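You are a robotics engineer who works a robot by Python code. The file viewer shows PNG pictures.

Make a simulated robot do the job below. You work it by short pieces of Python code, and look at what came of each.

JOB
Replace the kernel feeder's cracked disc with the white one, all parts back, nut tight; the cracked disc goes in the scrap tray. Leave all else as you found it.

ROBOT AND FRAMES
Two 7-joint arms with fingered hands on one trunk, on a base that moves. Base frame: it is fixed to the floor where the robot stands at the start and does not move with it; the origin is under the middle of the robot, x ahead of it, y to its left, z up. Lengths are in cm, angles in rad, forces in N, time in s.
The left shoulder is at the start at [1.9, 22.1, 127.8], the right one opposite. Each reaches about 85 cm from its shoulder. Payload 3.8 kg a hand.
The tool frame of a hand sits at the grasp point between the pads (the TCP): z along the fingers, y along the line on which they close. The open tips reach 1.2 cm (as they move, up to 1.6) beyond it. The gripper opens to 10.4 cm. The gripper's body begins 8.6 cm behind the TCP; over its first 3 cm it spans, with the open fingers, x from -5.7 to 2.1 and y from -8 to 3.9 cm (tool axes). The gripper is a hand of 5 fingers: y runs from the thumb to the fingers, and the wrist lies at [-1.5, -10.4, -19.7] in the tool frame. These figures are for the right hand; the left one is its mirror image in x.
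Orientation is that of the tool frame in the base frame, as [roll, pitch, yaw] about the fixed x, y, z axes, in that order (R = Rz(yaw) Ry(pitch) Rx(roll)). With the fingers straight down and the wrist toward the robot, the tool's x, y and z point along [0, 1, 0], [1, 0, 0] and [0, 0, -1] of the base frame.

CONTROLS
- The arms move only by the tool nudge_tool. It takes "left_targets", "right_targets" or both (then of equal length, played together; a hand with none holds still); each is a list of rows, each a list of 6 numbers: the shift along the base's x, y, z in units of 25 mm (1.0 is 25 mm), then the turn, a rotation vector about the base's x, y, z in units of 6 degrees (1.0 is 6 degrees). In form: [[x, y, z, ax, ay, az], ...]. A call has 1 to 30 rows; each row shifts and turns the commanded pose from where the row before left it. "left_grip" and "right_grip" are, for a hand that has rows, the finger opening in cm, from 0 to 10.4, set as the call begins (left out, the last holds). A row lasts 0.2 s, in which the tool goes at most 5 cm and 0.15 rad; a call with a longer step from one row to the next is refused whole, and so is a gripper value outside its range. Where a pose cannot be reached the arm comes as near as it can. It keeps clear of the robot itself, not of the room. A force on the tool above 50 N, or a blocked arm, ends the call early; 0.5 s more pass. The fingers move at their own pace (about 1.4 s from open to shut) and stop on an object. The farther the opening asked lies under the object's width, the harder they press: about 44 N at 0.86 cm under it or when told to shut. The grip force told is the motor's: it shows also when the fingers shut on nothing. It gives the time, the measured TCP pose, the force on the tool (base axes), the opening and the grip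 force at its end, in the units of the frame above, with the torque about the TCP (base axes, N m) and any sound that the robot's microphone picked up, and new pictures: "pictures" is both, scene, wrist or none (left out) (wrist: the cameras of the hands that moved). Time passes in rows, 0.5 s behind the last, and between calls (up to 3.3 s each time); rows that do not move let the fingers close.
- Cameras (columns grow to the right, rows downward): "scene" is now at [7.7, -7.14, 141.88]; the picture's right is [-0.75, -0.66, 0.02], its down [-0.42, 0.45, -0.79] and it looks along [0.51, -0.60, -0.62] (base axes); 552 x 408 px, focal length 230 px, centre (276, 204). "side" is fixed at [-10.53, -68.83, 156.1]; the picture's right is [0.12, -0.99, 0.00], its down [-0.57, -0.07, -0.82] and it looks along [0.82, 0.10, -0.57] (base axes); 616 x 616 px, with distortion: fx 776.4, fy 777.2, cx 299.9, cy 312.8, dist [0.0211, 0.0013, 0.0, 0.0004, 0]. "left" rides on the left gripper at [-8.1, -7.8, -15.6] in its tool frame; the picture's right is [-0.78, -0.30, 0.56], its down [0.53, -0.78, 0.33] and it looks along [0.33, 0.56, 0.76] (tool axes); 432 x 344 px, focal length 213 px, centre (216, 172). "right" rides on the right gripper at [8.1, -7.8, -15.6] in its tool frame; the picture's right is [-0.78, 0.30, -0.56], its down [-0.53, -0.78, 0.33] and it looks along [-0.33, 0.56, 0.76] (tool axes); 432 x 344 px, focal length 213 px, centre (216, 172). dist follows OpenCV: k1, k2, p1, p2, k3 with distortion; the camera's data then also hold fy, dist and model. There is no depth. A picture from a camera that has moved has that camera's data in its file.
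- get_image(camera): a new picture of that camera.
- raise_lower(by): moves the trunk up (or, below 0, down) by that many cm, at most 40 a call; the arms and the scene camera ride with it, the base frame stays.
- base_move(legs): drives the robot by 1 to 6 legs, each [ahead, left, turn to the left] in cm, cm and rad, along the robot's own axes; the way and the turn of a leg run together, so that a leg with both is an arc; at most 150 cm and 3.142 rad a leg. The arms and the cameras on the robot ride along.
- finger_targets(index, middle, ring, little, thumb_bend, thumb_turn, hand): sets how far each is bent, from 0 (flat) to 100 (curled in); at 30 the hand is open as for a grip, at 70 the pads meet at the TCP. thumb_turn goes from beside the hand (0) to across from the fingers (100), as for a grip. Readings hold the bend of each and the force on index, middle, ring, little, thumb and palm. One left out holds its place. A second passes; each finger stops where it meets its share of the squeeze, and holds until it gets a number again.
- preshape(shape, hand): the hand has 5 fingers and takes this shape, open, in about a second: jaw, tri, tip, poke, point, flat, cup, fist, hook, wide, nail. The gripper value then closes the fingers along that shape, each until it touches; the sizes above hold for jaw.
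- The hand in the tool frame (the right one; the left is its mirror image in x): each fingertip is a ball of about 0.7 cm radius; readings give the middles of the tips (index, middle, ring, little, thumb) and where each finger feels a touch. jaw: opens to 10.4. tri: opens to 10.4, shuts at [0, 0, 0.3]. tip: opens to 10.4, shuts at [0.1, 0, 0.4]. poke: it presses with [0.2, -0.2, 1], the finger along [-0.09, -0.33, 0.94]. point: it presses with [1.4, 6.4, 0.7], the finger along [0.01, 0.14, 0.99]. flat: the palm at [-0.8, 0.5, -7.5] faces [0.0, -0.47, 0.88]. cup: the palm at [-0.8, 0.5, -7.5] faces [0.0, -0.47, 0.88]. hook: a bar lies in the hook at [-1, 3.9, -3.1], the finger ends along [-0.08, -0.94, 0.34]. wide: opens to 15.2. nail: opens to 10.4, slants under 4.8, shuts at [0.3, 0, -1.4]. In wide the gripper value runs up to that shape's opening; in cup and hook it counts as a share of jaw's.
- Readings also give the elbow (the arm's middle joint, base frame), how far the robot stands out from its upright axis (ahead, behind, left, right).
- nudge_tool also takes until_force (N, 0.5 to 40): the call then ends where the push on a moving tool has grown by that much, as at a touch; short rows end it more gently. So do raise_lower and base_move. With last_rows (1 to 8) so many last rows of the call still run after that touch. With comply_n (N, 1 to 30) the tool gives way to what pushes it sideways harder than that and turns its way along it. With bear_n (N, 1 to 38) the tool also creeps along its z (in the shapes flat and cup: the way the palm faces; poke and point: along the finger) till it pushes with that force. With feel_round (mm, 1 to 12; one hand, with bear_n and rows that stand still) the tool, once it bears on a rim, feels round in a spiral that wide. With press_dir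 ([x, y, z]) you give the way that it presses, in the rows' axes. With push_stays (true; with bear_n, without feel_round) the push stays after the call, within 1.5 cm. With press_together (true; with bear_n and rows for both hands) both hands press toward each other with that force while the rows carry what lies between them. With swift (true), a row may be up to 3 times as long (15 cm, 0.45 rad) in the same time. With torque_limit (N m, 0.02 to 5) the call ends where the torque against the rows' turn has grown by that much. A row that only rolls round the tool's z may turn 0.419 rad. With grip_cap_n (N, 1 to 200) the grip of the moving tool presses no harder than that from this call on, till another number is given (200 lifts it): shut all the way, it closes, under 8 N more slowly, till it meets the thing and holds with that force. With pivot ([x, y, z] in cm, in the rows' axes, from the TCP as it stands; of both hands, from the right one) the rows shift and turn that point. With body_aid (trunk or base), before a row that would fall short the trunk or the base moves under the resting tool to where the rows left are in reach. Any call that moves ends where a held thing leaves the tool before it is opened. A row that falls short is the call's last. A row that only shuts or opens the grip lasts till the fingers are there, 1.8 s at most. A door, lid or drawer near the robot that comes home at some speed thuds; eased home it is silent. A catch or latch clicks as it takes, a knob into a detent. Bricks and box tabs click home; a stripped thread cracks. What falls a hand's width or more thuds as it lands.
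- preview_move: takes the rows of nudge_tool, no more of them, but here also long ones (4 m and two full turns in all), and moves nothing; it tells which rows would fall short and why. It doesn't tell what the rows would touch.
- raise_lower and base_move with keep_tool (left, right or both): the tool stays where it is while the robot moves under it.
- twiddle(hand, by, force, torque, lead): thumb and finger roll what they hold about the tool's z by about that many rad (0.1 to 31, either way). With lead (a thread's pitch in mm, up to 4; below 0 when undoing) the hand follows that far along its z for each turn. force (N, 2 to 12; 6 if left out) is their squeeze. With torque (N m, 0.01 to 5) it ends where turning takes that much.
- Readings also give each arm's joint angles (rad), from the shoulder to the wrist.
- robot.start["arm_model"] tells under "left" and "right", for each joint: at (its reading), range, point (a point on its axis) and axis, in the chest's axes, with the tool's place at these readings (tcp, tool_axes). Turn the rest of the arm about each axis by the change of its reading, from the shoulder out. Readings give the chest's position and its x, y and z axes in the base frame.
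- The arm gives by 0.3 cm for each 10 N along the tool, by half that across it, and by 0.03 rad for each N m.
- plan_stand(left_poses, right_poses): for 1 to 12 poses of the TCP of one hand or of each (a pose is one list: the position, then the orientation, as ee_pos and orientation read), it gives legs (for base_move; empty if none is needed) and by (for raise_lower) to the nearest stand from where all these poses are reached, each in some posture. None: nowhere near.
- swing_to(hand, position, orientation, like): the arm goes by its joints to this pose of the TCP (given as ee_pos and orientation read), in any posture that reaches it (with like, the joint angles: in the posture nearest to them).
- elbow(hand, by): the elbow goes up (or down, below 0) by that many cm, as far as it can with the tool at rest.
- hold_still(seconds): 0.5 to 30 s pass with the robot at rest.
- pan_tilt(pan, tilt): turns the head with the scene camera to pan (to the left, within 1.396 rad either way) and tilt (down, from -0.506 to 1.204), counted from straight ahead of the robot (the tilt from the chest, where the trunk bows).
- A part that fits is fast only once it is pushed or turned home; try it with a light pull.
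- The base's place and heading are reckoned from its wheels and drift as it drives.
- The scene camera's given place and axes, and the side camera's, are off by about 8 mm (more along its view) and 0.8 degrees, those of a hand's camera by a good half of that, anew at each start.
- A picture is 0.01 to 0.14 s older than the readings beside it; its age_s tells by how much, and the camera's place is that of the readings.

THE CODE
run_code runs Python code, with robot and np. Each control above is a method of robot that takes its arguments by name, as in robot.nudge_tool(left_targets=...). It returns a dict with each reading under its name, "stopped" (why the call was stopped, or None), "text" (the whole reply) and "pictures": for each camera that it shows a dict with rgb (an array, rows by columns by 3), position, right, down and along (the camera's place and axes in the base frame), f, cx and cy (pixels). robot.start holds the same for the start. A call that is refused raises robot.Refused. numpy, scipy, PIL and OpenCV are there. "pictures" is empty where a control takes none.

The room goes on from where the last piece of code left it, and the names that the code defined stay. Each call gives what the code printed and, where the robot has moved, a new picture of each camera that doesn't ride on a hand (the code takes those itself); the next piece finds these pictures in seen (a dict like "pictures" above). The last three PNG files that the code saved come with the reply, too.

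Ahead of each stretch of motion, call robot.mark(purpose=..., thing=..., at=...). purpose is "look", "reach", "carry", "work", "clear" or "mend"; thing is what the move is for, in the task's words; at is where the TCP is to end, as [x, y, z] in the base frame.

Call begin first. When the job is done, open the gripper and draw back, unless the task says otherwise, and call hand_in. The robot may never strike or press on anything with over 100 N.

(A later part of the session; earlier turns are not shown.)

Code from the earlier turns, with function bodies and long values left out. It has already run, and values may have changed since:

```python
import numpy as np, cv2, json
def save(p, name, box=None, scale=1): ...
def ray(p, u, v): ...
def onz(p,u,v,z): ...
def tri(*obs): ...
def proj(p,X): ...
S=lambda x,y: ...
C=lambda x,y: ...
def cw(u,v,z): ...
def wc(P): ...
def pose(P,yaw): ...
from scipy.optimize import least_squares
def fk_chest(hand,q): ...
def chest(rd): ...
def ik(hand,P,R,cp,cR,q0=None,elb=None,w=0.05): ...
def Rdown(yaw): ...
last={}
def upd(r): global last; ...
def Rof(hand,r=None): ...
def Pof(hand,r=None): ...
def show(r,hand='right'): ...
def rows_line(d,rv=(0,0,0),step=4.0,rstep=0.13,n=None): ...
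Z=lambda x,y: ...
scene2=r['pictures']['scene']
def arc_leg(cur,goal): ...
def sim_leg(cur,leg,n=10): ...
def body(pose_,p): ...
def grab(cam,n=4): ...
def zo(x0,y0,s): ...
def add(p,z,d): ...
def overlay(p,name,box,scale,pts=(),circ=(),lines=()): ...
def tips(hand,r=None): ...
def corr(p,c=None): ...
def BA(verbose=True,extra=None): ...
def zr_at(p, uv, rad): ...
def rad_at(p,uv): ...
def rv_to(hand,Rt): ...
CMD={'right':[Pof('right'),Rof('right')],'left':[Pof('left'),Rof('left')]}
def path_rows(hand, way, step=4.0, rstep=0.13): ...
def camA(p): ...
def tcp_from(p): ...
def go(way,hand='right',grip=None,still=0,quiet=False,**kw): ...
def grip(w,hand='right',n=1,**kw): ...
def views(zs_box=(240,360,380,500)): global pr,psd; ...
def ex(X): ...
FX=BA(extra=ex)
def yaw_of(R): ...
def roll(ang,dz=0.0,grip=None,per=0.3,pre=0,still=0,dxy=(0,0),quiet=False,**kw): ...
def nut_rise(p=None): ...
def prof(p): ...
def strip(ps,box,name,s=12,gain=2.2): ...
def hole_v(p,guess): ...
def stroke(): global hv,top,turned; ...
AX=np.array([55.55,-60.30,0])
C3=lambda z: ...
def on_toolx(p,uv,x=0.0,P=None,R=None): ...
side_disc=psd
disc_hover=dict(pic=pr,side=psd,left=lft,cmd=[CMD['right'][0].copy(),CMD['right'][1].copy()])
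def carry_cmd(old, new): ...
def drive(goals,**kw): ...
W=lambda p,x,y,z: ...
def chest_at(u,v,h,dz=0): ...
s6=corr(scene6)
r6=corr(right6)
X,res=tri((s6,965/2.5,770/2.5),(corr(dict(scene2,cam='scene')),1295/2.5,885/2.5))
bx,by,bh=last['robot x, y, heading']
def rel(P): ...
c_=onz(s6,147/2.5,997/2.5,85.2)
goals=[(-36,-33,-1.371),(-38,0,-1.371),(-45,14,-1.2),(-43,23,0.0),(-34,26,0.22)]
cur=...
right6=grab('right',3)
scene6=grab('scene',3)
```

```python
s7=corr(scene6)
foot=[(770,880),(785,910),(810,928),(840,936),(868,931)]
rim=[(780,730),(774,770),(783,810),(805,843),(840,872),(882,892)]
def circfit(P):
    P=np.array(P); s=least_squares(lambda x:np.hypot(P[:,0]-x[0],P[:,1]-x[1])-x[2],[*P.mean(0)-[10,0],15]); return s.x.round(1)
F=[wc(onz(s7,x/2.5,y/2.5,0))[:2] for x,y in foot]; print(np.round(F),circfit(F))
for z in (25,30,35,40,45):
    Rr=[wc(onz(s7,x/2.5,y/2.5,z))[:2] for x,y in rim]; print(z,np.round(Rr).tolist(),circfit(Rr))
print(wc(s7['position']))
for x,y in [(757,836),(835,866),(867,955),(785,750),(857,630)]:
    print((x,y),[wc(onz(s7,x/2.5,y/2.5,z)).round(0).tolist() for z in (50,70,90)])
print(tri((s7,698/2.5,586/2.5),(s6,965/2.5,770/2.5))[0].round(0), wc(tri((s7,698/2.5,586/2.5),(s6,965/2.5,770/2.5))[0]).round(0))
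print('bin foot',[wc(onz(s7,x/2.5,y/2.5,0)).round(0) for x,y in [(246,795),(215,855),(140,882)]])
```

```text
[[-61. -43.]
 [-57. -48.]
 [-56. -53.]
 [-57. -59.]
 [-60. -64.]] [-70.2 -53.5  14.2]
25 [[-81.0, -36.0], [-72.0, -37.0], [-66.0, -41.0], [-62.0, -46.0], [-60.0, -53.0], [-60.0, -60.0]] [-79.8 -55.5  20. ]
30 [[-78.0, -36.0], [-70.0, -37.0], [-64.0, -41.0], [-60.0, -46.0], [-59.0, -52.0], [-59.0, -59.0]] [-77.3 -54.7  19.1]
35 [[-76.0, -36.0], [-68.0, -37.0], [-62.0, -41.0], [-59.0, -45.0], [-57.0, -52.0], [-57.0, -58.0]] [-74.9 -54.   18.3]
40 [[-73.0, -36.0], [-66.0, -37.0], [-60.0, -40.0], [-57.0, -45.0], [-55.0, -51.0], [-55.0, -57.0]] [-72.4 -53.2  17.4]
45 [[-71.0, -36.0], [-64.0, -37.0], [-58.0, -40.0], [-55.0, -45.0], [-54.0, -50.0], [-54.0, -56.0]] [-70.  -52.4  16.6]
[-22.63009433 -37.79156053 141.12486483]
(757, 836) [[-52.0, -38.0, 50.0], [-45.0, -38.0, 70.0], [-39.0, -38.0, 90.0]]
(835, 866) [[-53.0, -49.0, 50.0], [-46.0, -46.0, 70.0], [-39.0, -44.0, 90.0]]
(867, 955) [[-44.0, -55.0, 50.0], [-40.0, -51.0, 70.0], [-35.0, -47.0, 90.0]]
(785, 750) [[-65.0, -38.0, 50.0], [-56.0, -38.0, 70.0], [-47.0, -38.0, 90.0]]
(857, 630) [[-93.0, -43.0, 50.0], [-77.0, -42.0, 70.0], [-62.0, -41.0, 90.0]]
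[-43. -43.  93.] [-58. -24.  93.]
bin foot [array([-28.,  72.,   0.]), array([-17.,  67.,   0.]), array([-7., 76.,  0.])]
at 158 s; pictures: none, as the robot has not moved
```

```python
robot.mark(purpose='carry',thing='cracked disc',at=list(cw(18,94,89).round(1)))
HG=-2.04
gm=np.array([-27.9,-20.3]); gd=np.array([-0.605,0.796])
a=gm-17*gd; b=gm+24*gd
goals=[(a[0],a[1],HG),(b[0],b[1],HG),(-46,18,-1.45),(-43,24,0.0),(-35,26,0.22)]
cur=last['robot x, y, heading']
for g_ in goals:
    p_=cw(g_[0],g_[1],0); nx=(p_[0],p_[1],g_[2])
    for p in sim_leg(cur,arc_leg(cur,nx),3):
        print('c',body(p,(0,0)),'FL',body(p,(24,32)),'FR',body(p,(24,-32)),'RL',body(p,(-39,32)),'RR',body(p,(-39,-32)),'Relb',body(p,(12,-48)),'R',body(p,(54,-8)))
    cur=nx
r=drive(goals)
scene6=grab('scene',3); save(scene6,'scene_full.png',None,2.5)
right6=grab('right',3); save(right6,'right.png',None,2.5)
```

```text
c [-15. -40.] FL [ 0. -3.] FR [-54. -36.] RL [ 33. -56.] RR [-21. -90.] Relb [-62. -55.] R [-50.   2.]
c [-16. -37.] FL [-3.  1.] FR [-56. -35.] RL [ 32. -51.] RR [-20. -87.] Relb [-62. -54.] R [-53.   3.]
c [-18. -34.] FL [-7.  5.] FR [-58. -34.] RL [ 31. -46.] RR [-20. -84.] Relb [-63. -53.] R [-57.   4.]
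c [-26. -23.] FL [-15.  15.] FR [-66. -23.] RL [ 23. -35.] RR [-28. -73.] Relb [-71. -42.] R [-65.  15.]
c [-34. -12.] FL [-23.  26.] FR [-74. -12.] RL [ 15. -24.] RR [-36. -62.] Relb [-80. -31.] R [-73.  26.]
c [-42.  -1.] FL [-31.  37.] FR [-82.  -1.] RL [  7. -13.] RR [-44. -52.] Relb [-88. -21.] R [-81.  37.]
c [-45.   5.] FL [-27.  40.] FR [-84.  13.] RL [  1. -16.] RR [-57. -44.] Relb [-93.  -5.] R [-76.  50.]
c [-46.  11.] FL [-21.  43.] FR [-83.  27.] RL [ -5. -18.] RR [-67. -34.] Relb [-96.  11.] R [-67.  62.]
c [-46.  18.] FL [-15.  44.] FR [-79.  40.] RL [-12. -19.] RR [-76. -23.] Relb [-95.  27.] R [-57.  71.]
c [-46.  20.] FL [-7. 29.] FR [-65.  56.] RL [-33. -28.] RR [-91.  -2.] Relb [-85.  51.] R [-31.  73.]
c [-45.  23.] FL [-6. 12.] FR [-46.  63.] RL [-56. -27.] RR [-95.  24.] Relb [-65.  68.] R [-7. 62.]
c [-43.  24.] FL [-14.  -3.] FR [-25.  60.] RL [-76. -14.] RR [-87.  49.] Relb [-40.  73.] R [ 9. 41.]
c [-40.  25.] FL [-13.  -4.] FR [-20.  59.] RL [-76. -11.] RR [-83.  53.] Relb [-33.  74.] R [12. 38.]
c [-38.  26.] FL [-13.  -6.] FR [-15.  58.] RL [-76.  -8.] RR [-78.  56.] Relb [-27.  74.] R [16. 35.]
c [-35.  26.] FL [-12.  -7.] FR [-10.  57.] RL [-75.  -4.] RR [-73.  60.] Relb [-21.  73.] R [19. 32.]
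legs [[9.88, 1.16, -0.15], [40.99, -0.11, 0.0], [19.53, 3.31, 0.59], [7.18, -1.49, 1.45], [8.13, -1.45, 0.22]]
stopped: None | t 169.6
right pos [37.9, -88.47, 100.34] ori [-3.139, 0.005, 2.105] F [0.3, -0.4, -0.3] T [0.02, -0.01, -0.01] w 2.25 gf 25.4
   ff [13.2, 13.6, 0.0, 0.0, 21.7, 0.0] q [1.127, 0.791, -1.267, 1.986, 0.784, -1.211, 0.838] elb [18.47, -125.93, 118.24]
    right_touch : [[0.67, 1.52, 0.34], [-0.74, 1.55, 0.44], None, None, [-0.04, -1.31, 0.2]]
    stops so far : 2
base [-10.49, -89.62, 0.176] [-34.9  27.4   0. ] cmd err [-0.31  0.19  0.04]
at 170 s; pictures: scene, side, scene_full.png, right.png
```

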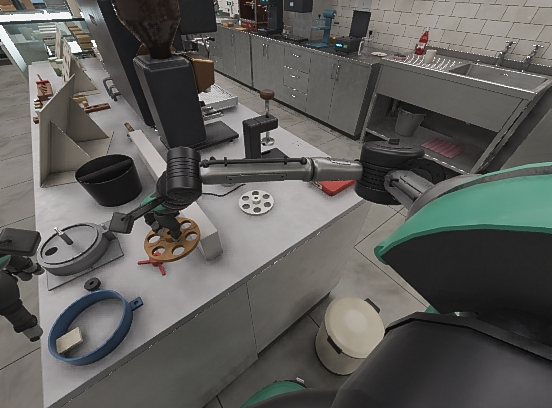

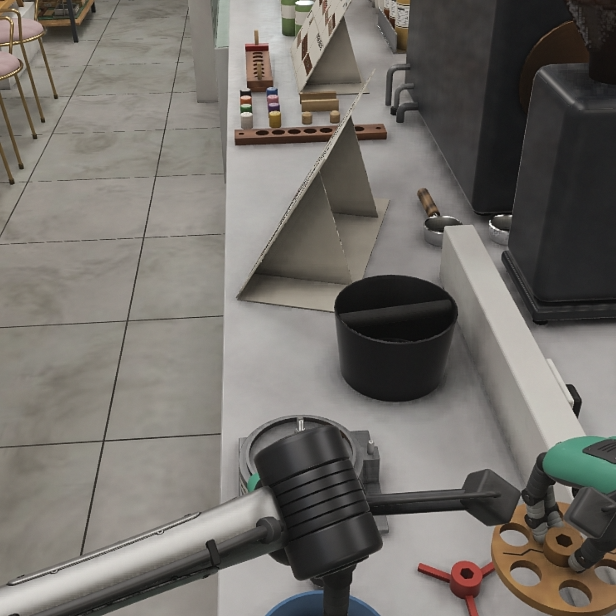

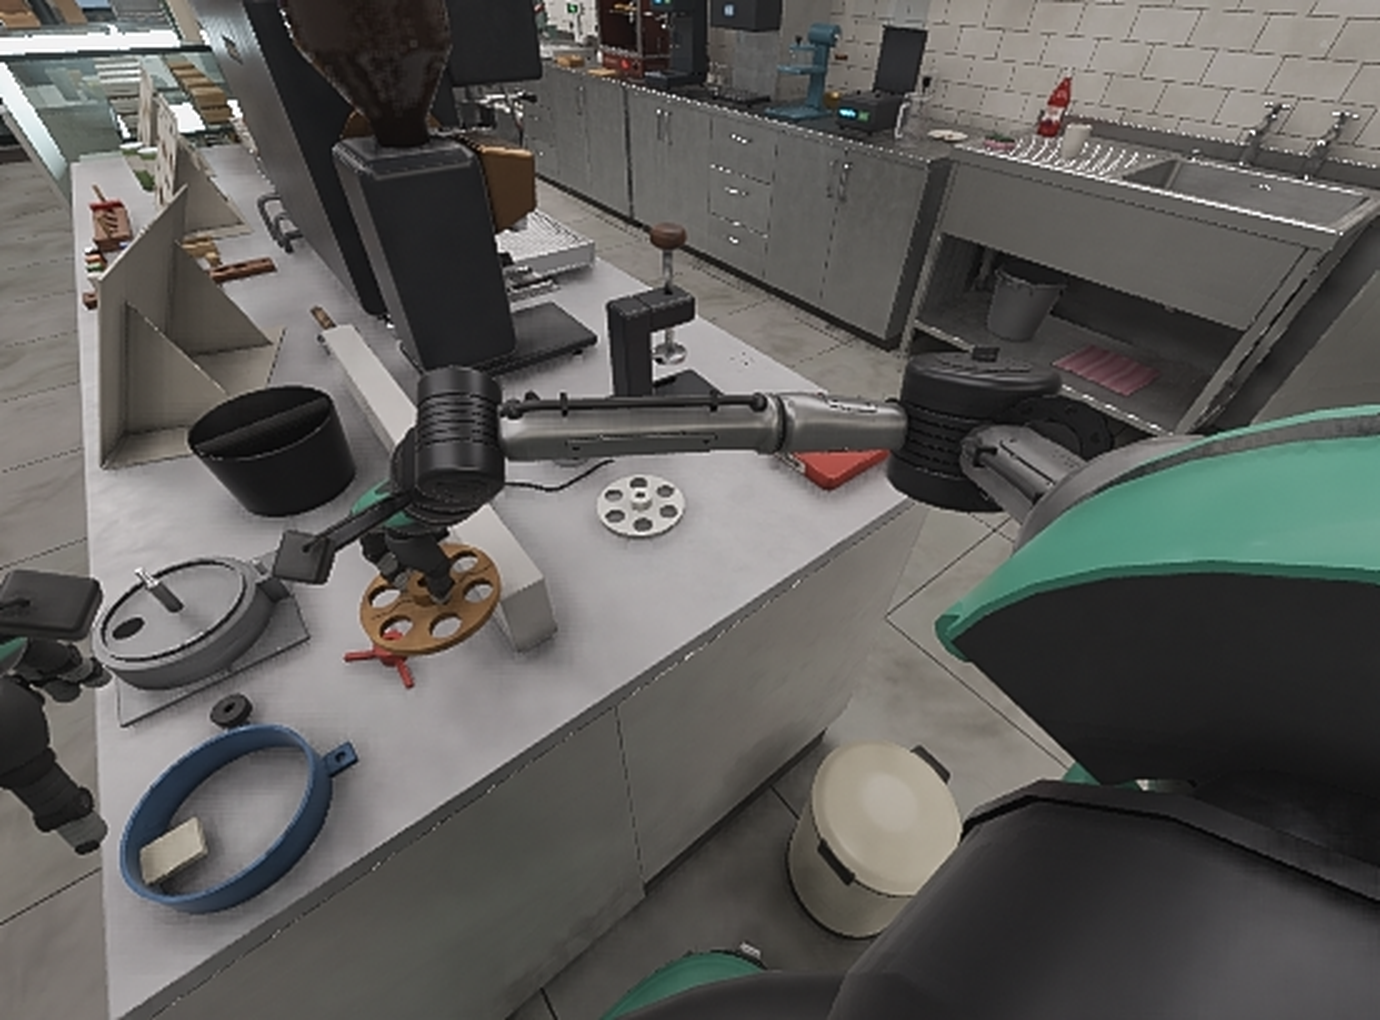

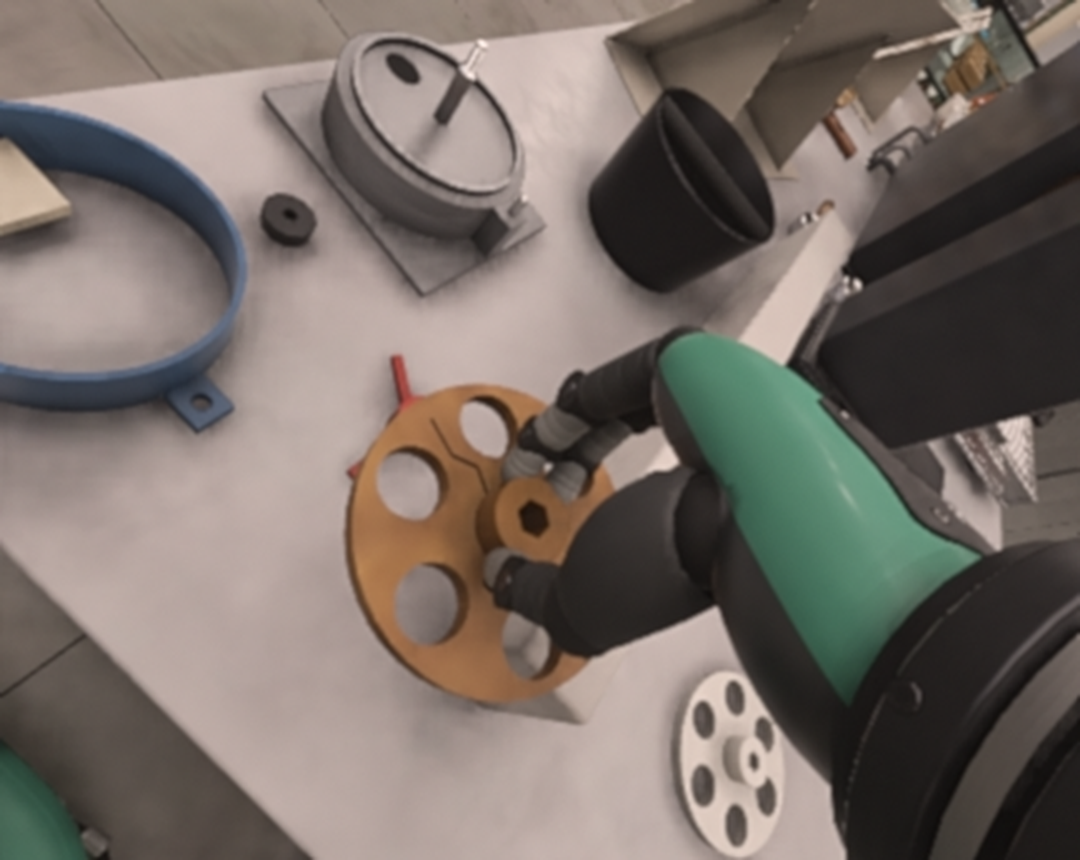

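```python
CMD['right']=[(Pof('right')+CMD['right'][0])/2,CMD['right'][1]]
s7=corr(scene6); r7=corr(right6)
X,res=tri((s7,641/2.5,494/2.5),(r7,754/2.5,762/2.5)); print('white hub top',X.round(2),wc(X).round(1),res); WH=X
print(onz(s7,641/2.5,494/2.5,87.6).round(2),onz(r7,754/2.5,762/2.5,87.6).round(2))
X,res=tri((s7,125/2.5,722/2.5),(r7,265/2.5,93/2.5)); print('pNR',X.round(2),FX['pNR'].round(2),res)
X,res=tri((s7,309/2.5,638/2.5),(r7,423/2.5,291/2.5)); print('pFR',X.round(2),FX['pFR'].round(2),res)
print('tray NR foot',wc(onz(s7,828/2.5,489/2.5,85.2)).round(1),'top',wc(onz(s7,826/2.5,474/2.5,87.7)).round(1), 'counter end',wc(onz(s7,615/2.5,697/2.5,85.2)).round(1),wc(onz(s7,905/2.5,500/2.5,85.2)).round(1))
TR=cw(17.5,94,0)
d=TR+[0,0,88]-CMD['right'][0]
print(robot.preview_move(right_targets=[list(d/2.5)+[0,0,(1.15-2.1)/np.radians(6)]])['text'])
```

```text
white hub top [  53.68 -115.85   87.16] [23.6 64.6 87.2] [0.05, 0.05]
[  53.31 -115.69   87.6 ] [  53.22 -115.36   87.6 ]
pNR [ 45.83 -58.57  87.36] [ 46.14 -54.61  86.01] [0.23, 0.23]
pFR [ 50.2  -73.45  85.43] [ 49.54 -71.03  86.01] [0.42, 0.42]
tray NR foot [10.3 88.4 85.2] top [11.1 88.1 87.7] counter end [ 1.1 46.  85.2] [ 2.1 95.6 85.2]
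every row is in reach
right fingertips at the last pose, as now bent (base frame): [[54.8, -145.8, 87.5], [54.2, -147.5, 87.6], [51.3, -147.9, 94.4], [50.9, -149.0, 94.9], [51.0, -145.1, 87.7]]
at 170 s; pictures: scene, side
```

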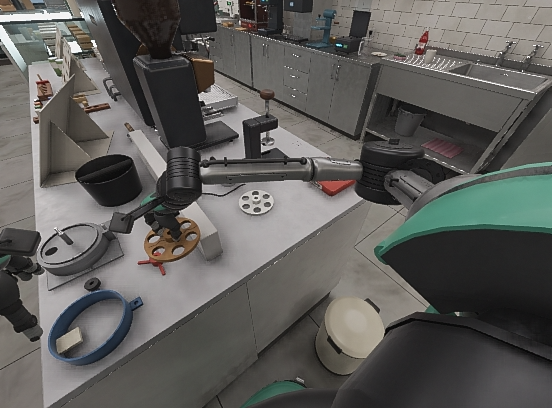

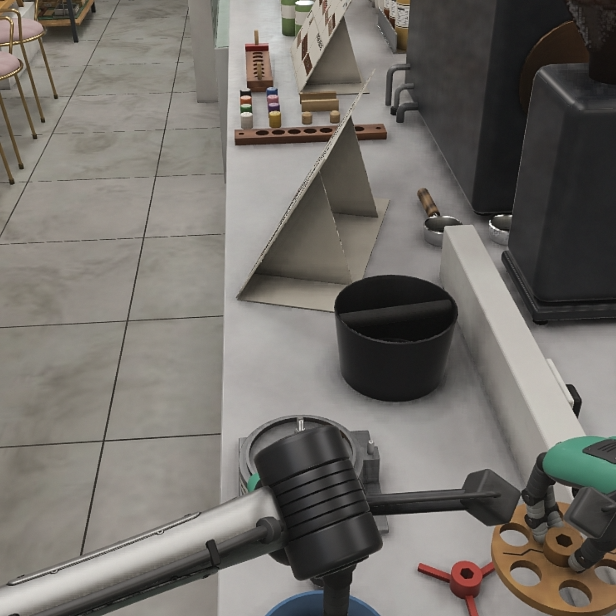

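```python
robot.mark(purpose='carry',thing='cracked disc',at=list(cw(18.5,95,88).round(1)))
r=go([(cw(15.5,56,100.3),Rdown(1.72)),(cw(17.8,88,97),Rdown(1.22)),(cw(18.5,95,93.5),Rdown(1.15),3)],still=1)
sc=grab('scene',3); pr=grab('right',3)
save(sc,'scene_full.png',(220,110,440,260),6); save(pr,'right.png',None,2.5)
```

```text
stopped: None | t 173.8
right pos [54.0, -146.69, 93.49] ori [-3.135, 0.01, 1.156] F [-0.3, 0.3, -1.5] T [0.01, 0.0, 0.0] w 2.16 gf 24.8
   ff [10.3, 10.6, 0.1, 0.0, 20.8, 0.0] q [1.073, 1.079, -1.121, 0.677, 1.297, -0.738, 0.22] elb [13.87, -132.77, 120.18]
    right_touch : [[0.85, 1.64, 0.32], [-0.7, 1.59, 0.27], None, None, [0.1, -1.31, 0.26]]
    right joints allow a turn about the tool's z of : [0.873, -0.175]
    stops so far : 2
  meas-cmd [-0.03  0.03 -0.01] [-0.006  0.01   0.006]
at 174 s; pictures: scene, side, scene_full.png, right.png
```

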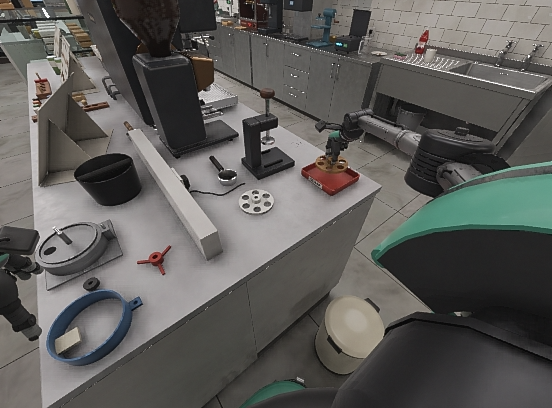

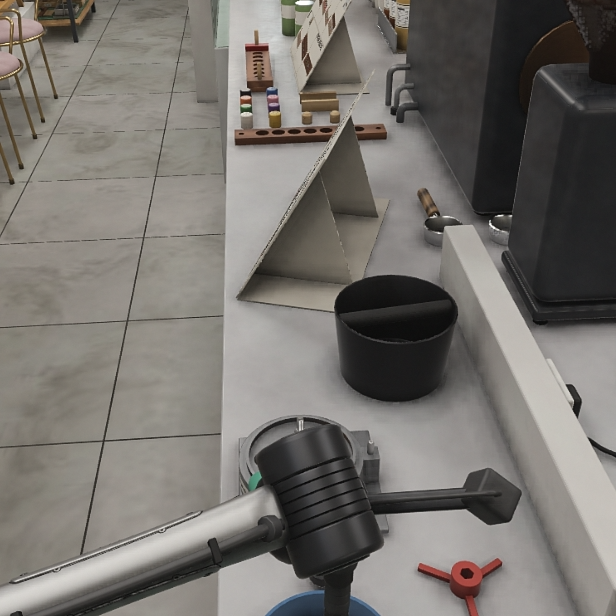

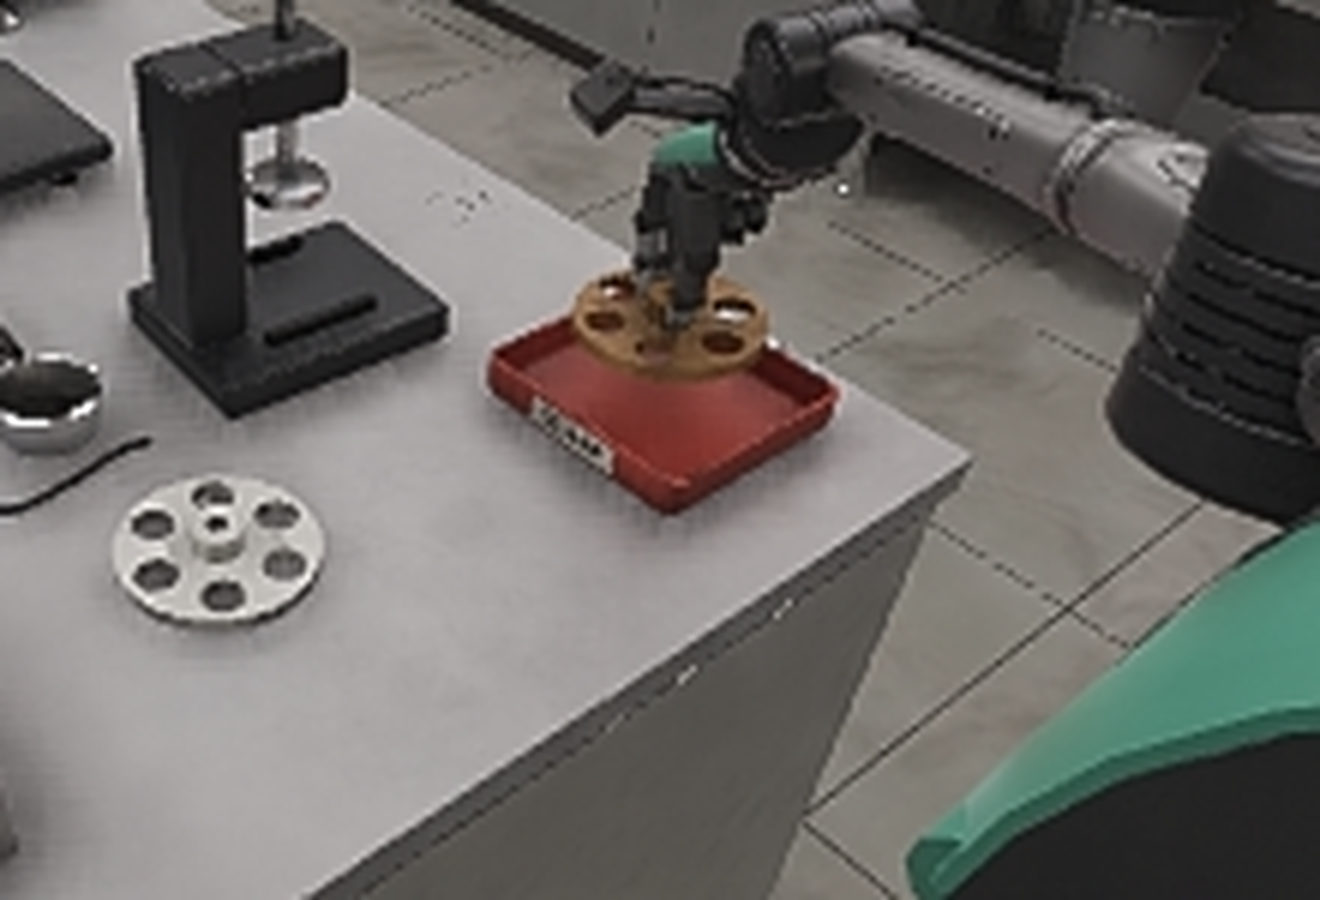

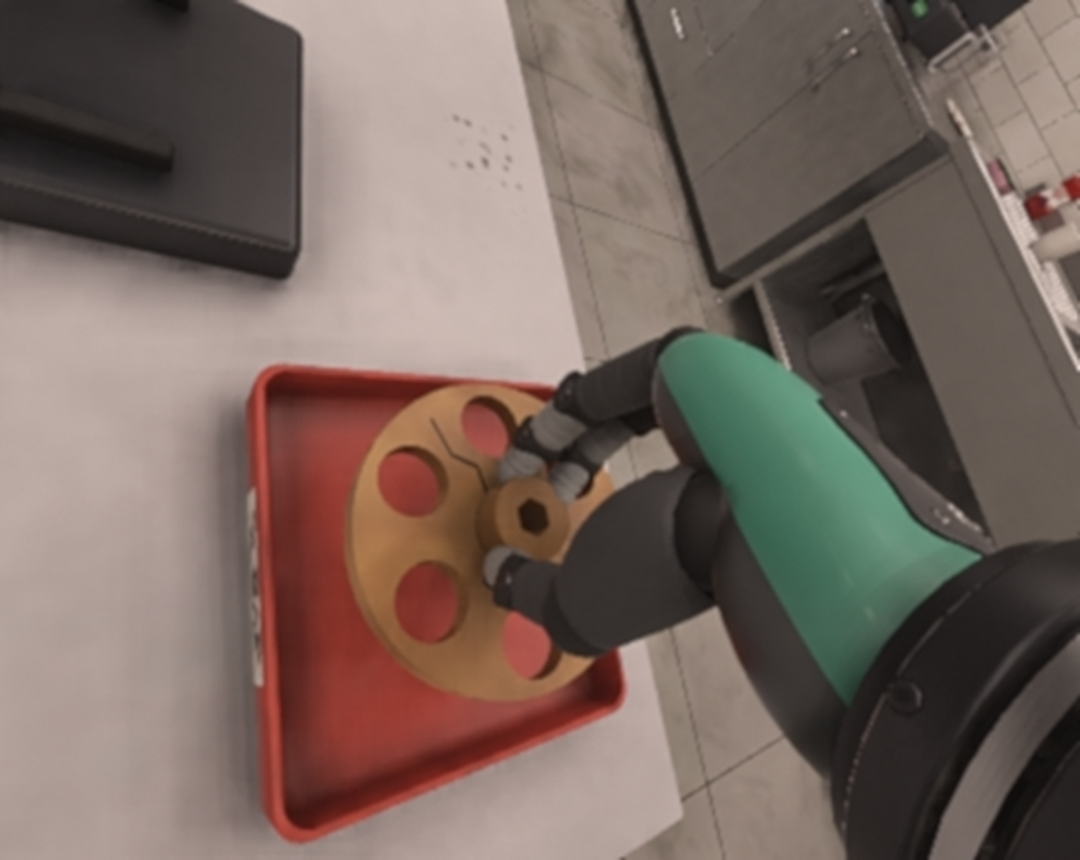

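```python
pc=corr(pr); scc=corr(sc); zq=zo(220,110,6)
for nm,a,b in (('NL',(262,372),(492,352)),('NR',(290,840),(672,487)),('FR',(625,697),(838,388))):
    X,res=tri((pc,a[0]/2.5,a[1]/2.5),(scc,*zq(*b))); print(nm,wc(X).round(1),res,[wc(onz(pc,a[0]/2.5,a[1]/2.5,z)).round(1).tolist() for z in (87.2,87.7)])
for z in (87.2,87.7):
    print(z,'inner near',[wc(onz(pc,x/2.5,y/2.5,z)).round(1).tolist() for x,y in [(268,420),(281,760)]],'inner right',[wc(onz(pc,x/2.5,y/2.5,z)).round(1).tolist() for x,y in [(340,815),(590,707)]],'inner left',[wc(onz(pc,x/2.5,y/2.5,z)).round(1).tolist() for x,y in [(300,373),(440,383)]],'far',wc(onz(pc,614/2.5,670/2.5,z)).round(1))
print('hand',wc(Pof('right')).round(1))
X,res=tri((scc,*zq(217,524)),(r7,754/2.5,762/2.5)); print('white',X.round(2),res)
```

```text
NL [25.8 87.3 88.4] [0.09, 0.09] [[26.4, 87.5, 87.2], [26.2, 87.4, 87.7]]
NR [ 9.8 87.6 87.9] [0.17, 0.17] [[9.5, 87.8, 87.2], [9.6, 87.7, 87.7]]
FR [ 10.1 102.9  88.1] [0.1, 0.1] [[9.9, 103.6, 87.2], [10.0, 103.1, 87.7]]
87.2 inner near [[24.3, 87.6, 87.2], [11.9, 87.6, 87.2]] inner right [[9.6, 89.4, 87.2], [10.0, 101.2, 87.2]] inner left [[26.5, 88.9, 87.2], [26.5, 95.5, 87.2]] far [ 11.2 103.2  87.2]
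87.7 inner near [[24.1, 87.5, 87.7], [12.0, 87.6, 87.7]] inner right [[9.8, 89.3, 87.7], [10.2, 100.8, 87.7]] inner left [[26.2, 88.8, 87.7], [26.3, 95.2, 87.7]] far [ 11.3 102.8  87.7]
hand [18.5 95.  93.5]
white [  53.48 -115.66   87.3 ] [0.01, 0.01]
at 174 s; pictures: none, as the robot has not moved
```

```python
r=go([(cw(18.0,94.8,89.0),None,2.0)])
r=go([(cw(18.0,94.8,86.9),None,0.35)],until_force=2.5)
pr=grab('right',3); save(pr,'right.png',None,2.5)
```

```text
stopped: None | t 174.8
right pos [53.4, -146.43, 88.84] ori [-3.135, 0.012, 1.156] F [-0.2, 0.2, -1.1] T [-0.05, 0.0, 0.0] w 2.23 gf 25.1
   ff [12.7, 11.4, 0.0, 0.0, 21.5, 0.0] q [0.995, 1.019, -1.103, 0.597, 1.325, -0.649, 0.185] elb [14.1, -131.34, 118.26]
    right_touch : [[0.64, 1.43, 0.4], [-0.79, 1.54, 0.33], None, None, [0.05, -1.24, 0.23]]
    right joints allow a turn about the tool's z of : [0.698, 0.0]
    stops so far : 2
  meas-cmd [-0.1   0.18 -0.16] [-0.008  0.011  0.006]
stopped: stopped in row 5 (right hand): the force on the tool changed by as much as was asked; the commanded pose now lies on the row's line, as far along as the tool got | t 176.4
right pos [53.52, -146.55, 87.83] ori [-3.136, 0.01, 1.154] F [-0.3, 0.2, -0.5] T [-0.01, -0.04, 0.0] w 2.29 gf 24.7
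   ff [13.3, 11.9, 0.0, 0.0, 22.2, 0.0] q [0.997, 0.967, -1.084, 0.51, 1.346, -0.628, 0.126] elb [14.93, -130.32, 118.11]
    right_touch : [[0.71, 1.52, 0.45], [-0.88, 1.59, 0.41], None, None, [-0.04, -1.41, 0.17]]
    right joints allow a turn about the tool's z of : [0.698, 0.0]
    stops so far : 2
    stopped in row 5 (right hand) : the force on the tool changed by as much as was asked; the commanded pose now lies on the row's line, as far along as the tool got
  (cmd resynced)
at 176 s; pictures: scene, side, right.png
```

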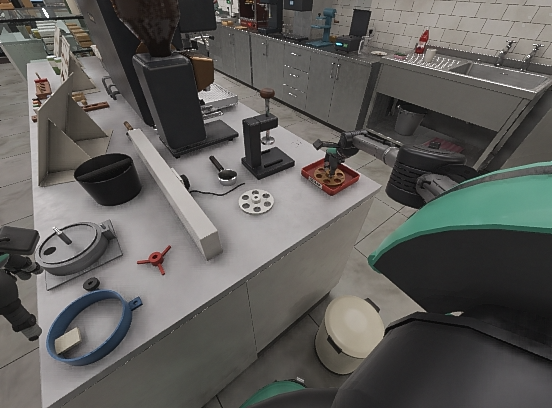

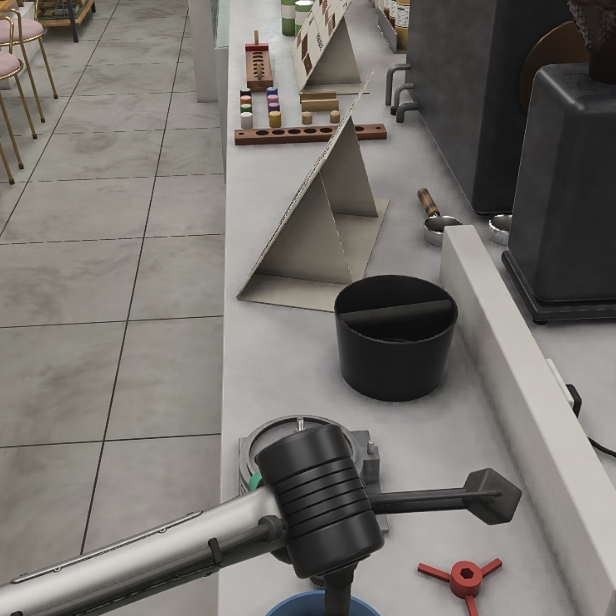

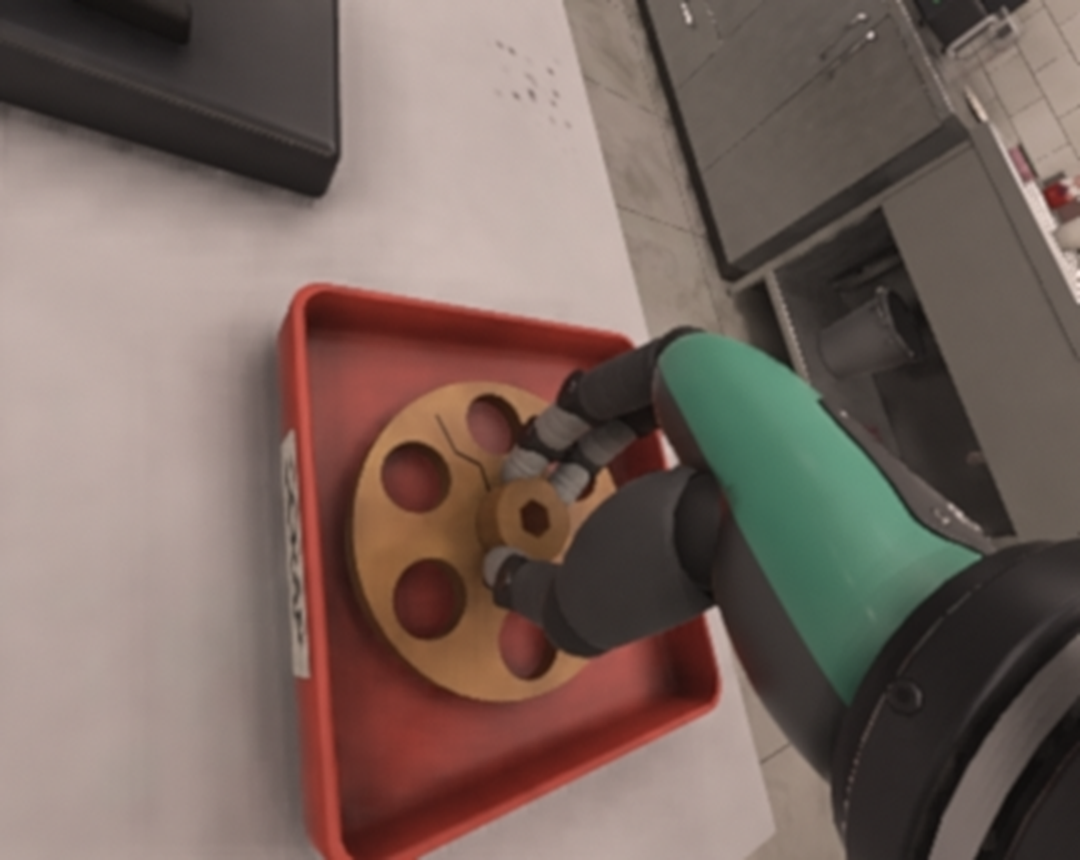

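```python
def hole_fit(p,uvs,z):
    P=np.array([onz(p,u,v,z)[:2] for u,v in uvs])
    c0=P.mean(0) if len(P)==6 else None
    return P
def hexfit(P,c0):
    a0=np.angle(np.mean(np.exp(6j*np.arctan2(*(P-c0).T[::-1]))))/6
    k=np.round((np.arctan2(*(P-c0).T[::-1])-a0)/(np.pi/3))
    f=lambda x:(np.stack([x[0]+x[2]*np.cos(x[3]+k*np.pi/3),x[1]+x[2]*np.sin(x[3]+k*np.pi/3)],1)-P).ravel()
    s=least_squares(f,[*c0,4.2,a0]); return s.x, np.abs(s.fun).max()
zb_=zo(235,405,8)
P=hole_fit(corr(side_disc),[zb_(*q) for q in [(372,203),(648,186),(810,348),(692,538),(398,557),(242,383)]],91.05)
x,e=hexfit(P,P.mean(0)); print('old (side)',x.round(3),e); A_OLD=x[3]
zb_=zo(100,120,6)
P=hole_fit(corr(disc_hover['pic']),[zb_(*q) for q in [(401,401),(575,473),(241,534),(285,770),(491,823)]],91.05)
x,e=hexfit(P,AX[:2]); print('old (wrist)',x.round(3),e)
P=hole_fit(r7,[(x_/2.5,y_/2.5) for x_,y_ in [(735,697),(703,718),(702,785),(736,825),(766,797)]],86.0)
x,e=hexfit(P,WH[:2]); print('white (wrist)',x.round(3),e); xw=x
P=hole_fit(scc,[zq(*q) for q in [(213,494),(277,514),(284,564),(223,595),(156,573),(152,523)]],86.0)
x,e=hexfit(P,P.mean(0)); print('white (scene)',x.round(3),e)
print('yaws',[(round(xw[3]-A_OLD+0.553+k*np.pi/3,3)) for k in range(0,3)])
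```

```text
old (side) [ 55.639 -60.293   4.193  -0.32 ] 0.01890900100663373
old (wrist) [ 55.611 -60.194   4.167  -0.323] 0.039130449526453503
white (wrist) [  53.206 -115.274    4.243   -0.346] 0.061795444841848735
white (scene) [  53.285 -115.563    4.227   -0.346] 0.0495519473901993
yaws [np.float64(0.526), np.float64(1.574), np.float64(2.621)]
at 176 s; pictures: none, as the robot has not moved
```

```python
CMD['right']=[np.array([53.5,-146.58,87.85]),Rdown(1.15)]
robot.mark(purpose='clear',thing='cracked disc',at=[53.5,-146,93])
r=grip(5.0)
robot.mark(purpose='reach',thing='white disc',at=[53.35,-115.5,87.3])
P0=CMD['right'][0].copy(); WD=np.array([53.35,-115.5,0]); YW=1.574
r=go([(P0+[0,0.2,3.2],None,3.2),(P0+[-0.3,6,6.5],Rdown(1.25)),(WD+[0,-5,94],Rdown(1.55)),(WD+[0,0,91.5],Rdown(YW),3)],still=1)
pr=grab('right'); sc=grab('scene',3)
overlay(corr(pr),'a.png',(100,120,280,300),6,[],[(WD+[0,0,87.45],1.5),(WD+[0,0,85.9],6.05)]);
save(sc,'b.png',(220,110,440,260),6)
```

```text
stopped: None | t 178.1
right pos [53.34, -146.39, 87.83] ori [-3.136, 0.01, 1.154] F [0.4, -0.3, 0.8] T [-0.01, -0.02, -0.02] w 5.03 gf 0.0
   ff [0.0, 0.0, 0.0, 0.0, 0.0, 0.0] q [0.993, 0.97, -1.086, 0.517, 1.344, -0.63, 0.129] elb [15.12, -130.55, 117.78]
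    left_mean force : [-0.04, 0.02, 0.3]
    right_mean force : [0.07, -0.12, 0.18]
    right joints allow a turn about the tool's z of : [0.698, 0.0]
    stops so far : 2
  tips [[0.92, 3.23, 0.37], [-0.91, 3.16, 0.32], [-2.49, -0.7, -5.77], [-3.66, -0.72, -6.18], [0.08, -3.34, 0.09]]
stopped: None | t 181.2
right pos [53.06, -115.38, 91.42] ori [-3.138, 0.009, 1.578] F [0.4, 0.5, -0.8] T [-0.01, -0.04, -0.03] w 5.03 gf 0.0
   ff [0.0, 0.0, 0.0, 0.1, 0.0, 0.0] q [0.988, 1.023, -1.176, 1.44, 0.852, -0.873, 0.74] elb [13.79, -131.4, 118.31]
    right joints allow a turn about the tool's z of : [1.745, -1.396]
    stops so far : 2
  meas-cmd [-0.29  0.12 -0.08] [-0.009  0.004  0.004]
at 181 s; pictures: scene, side, a.png, b.png
```

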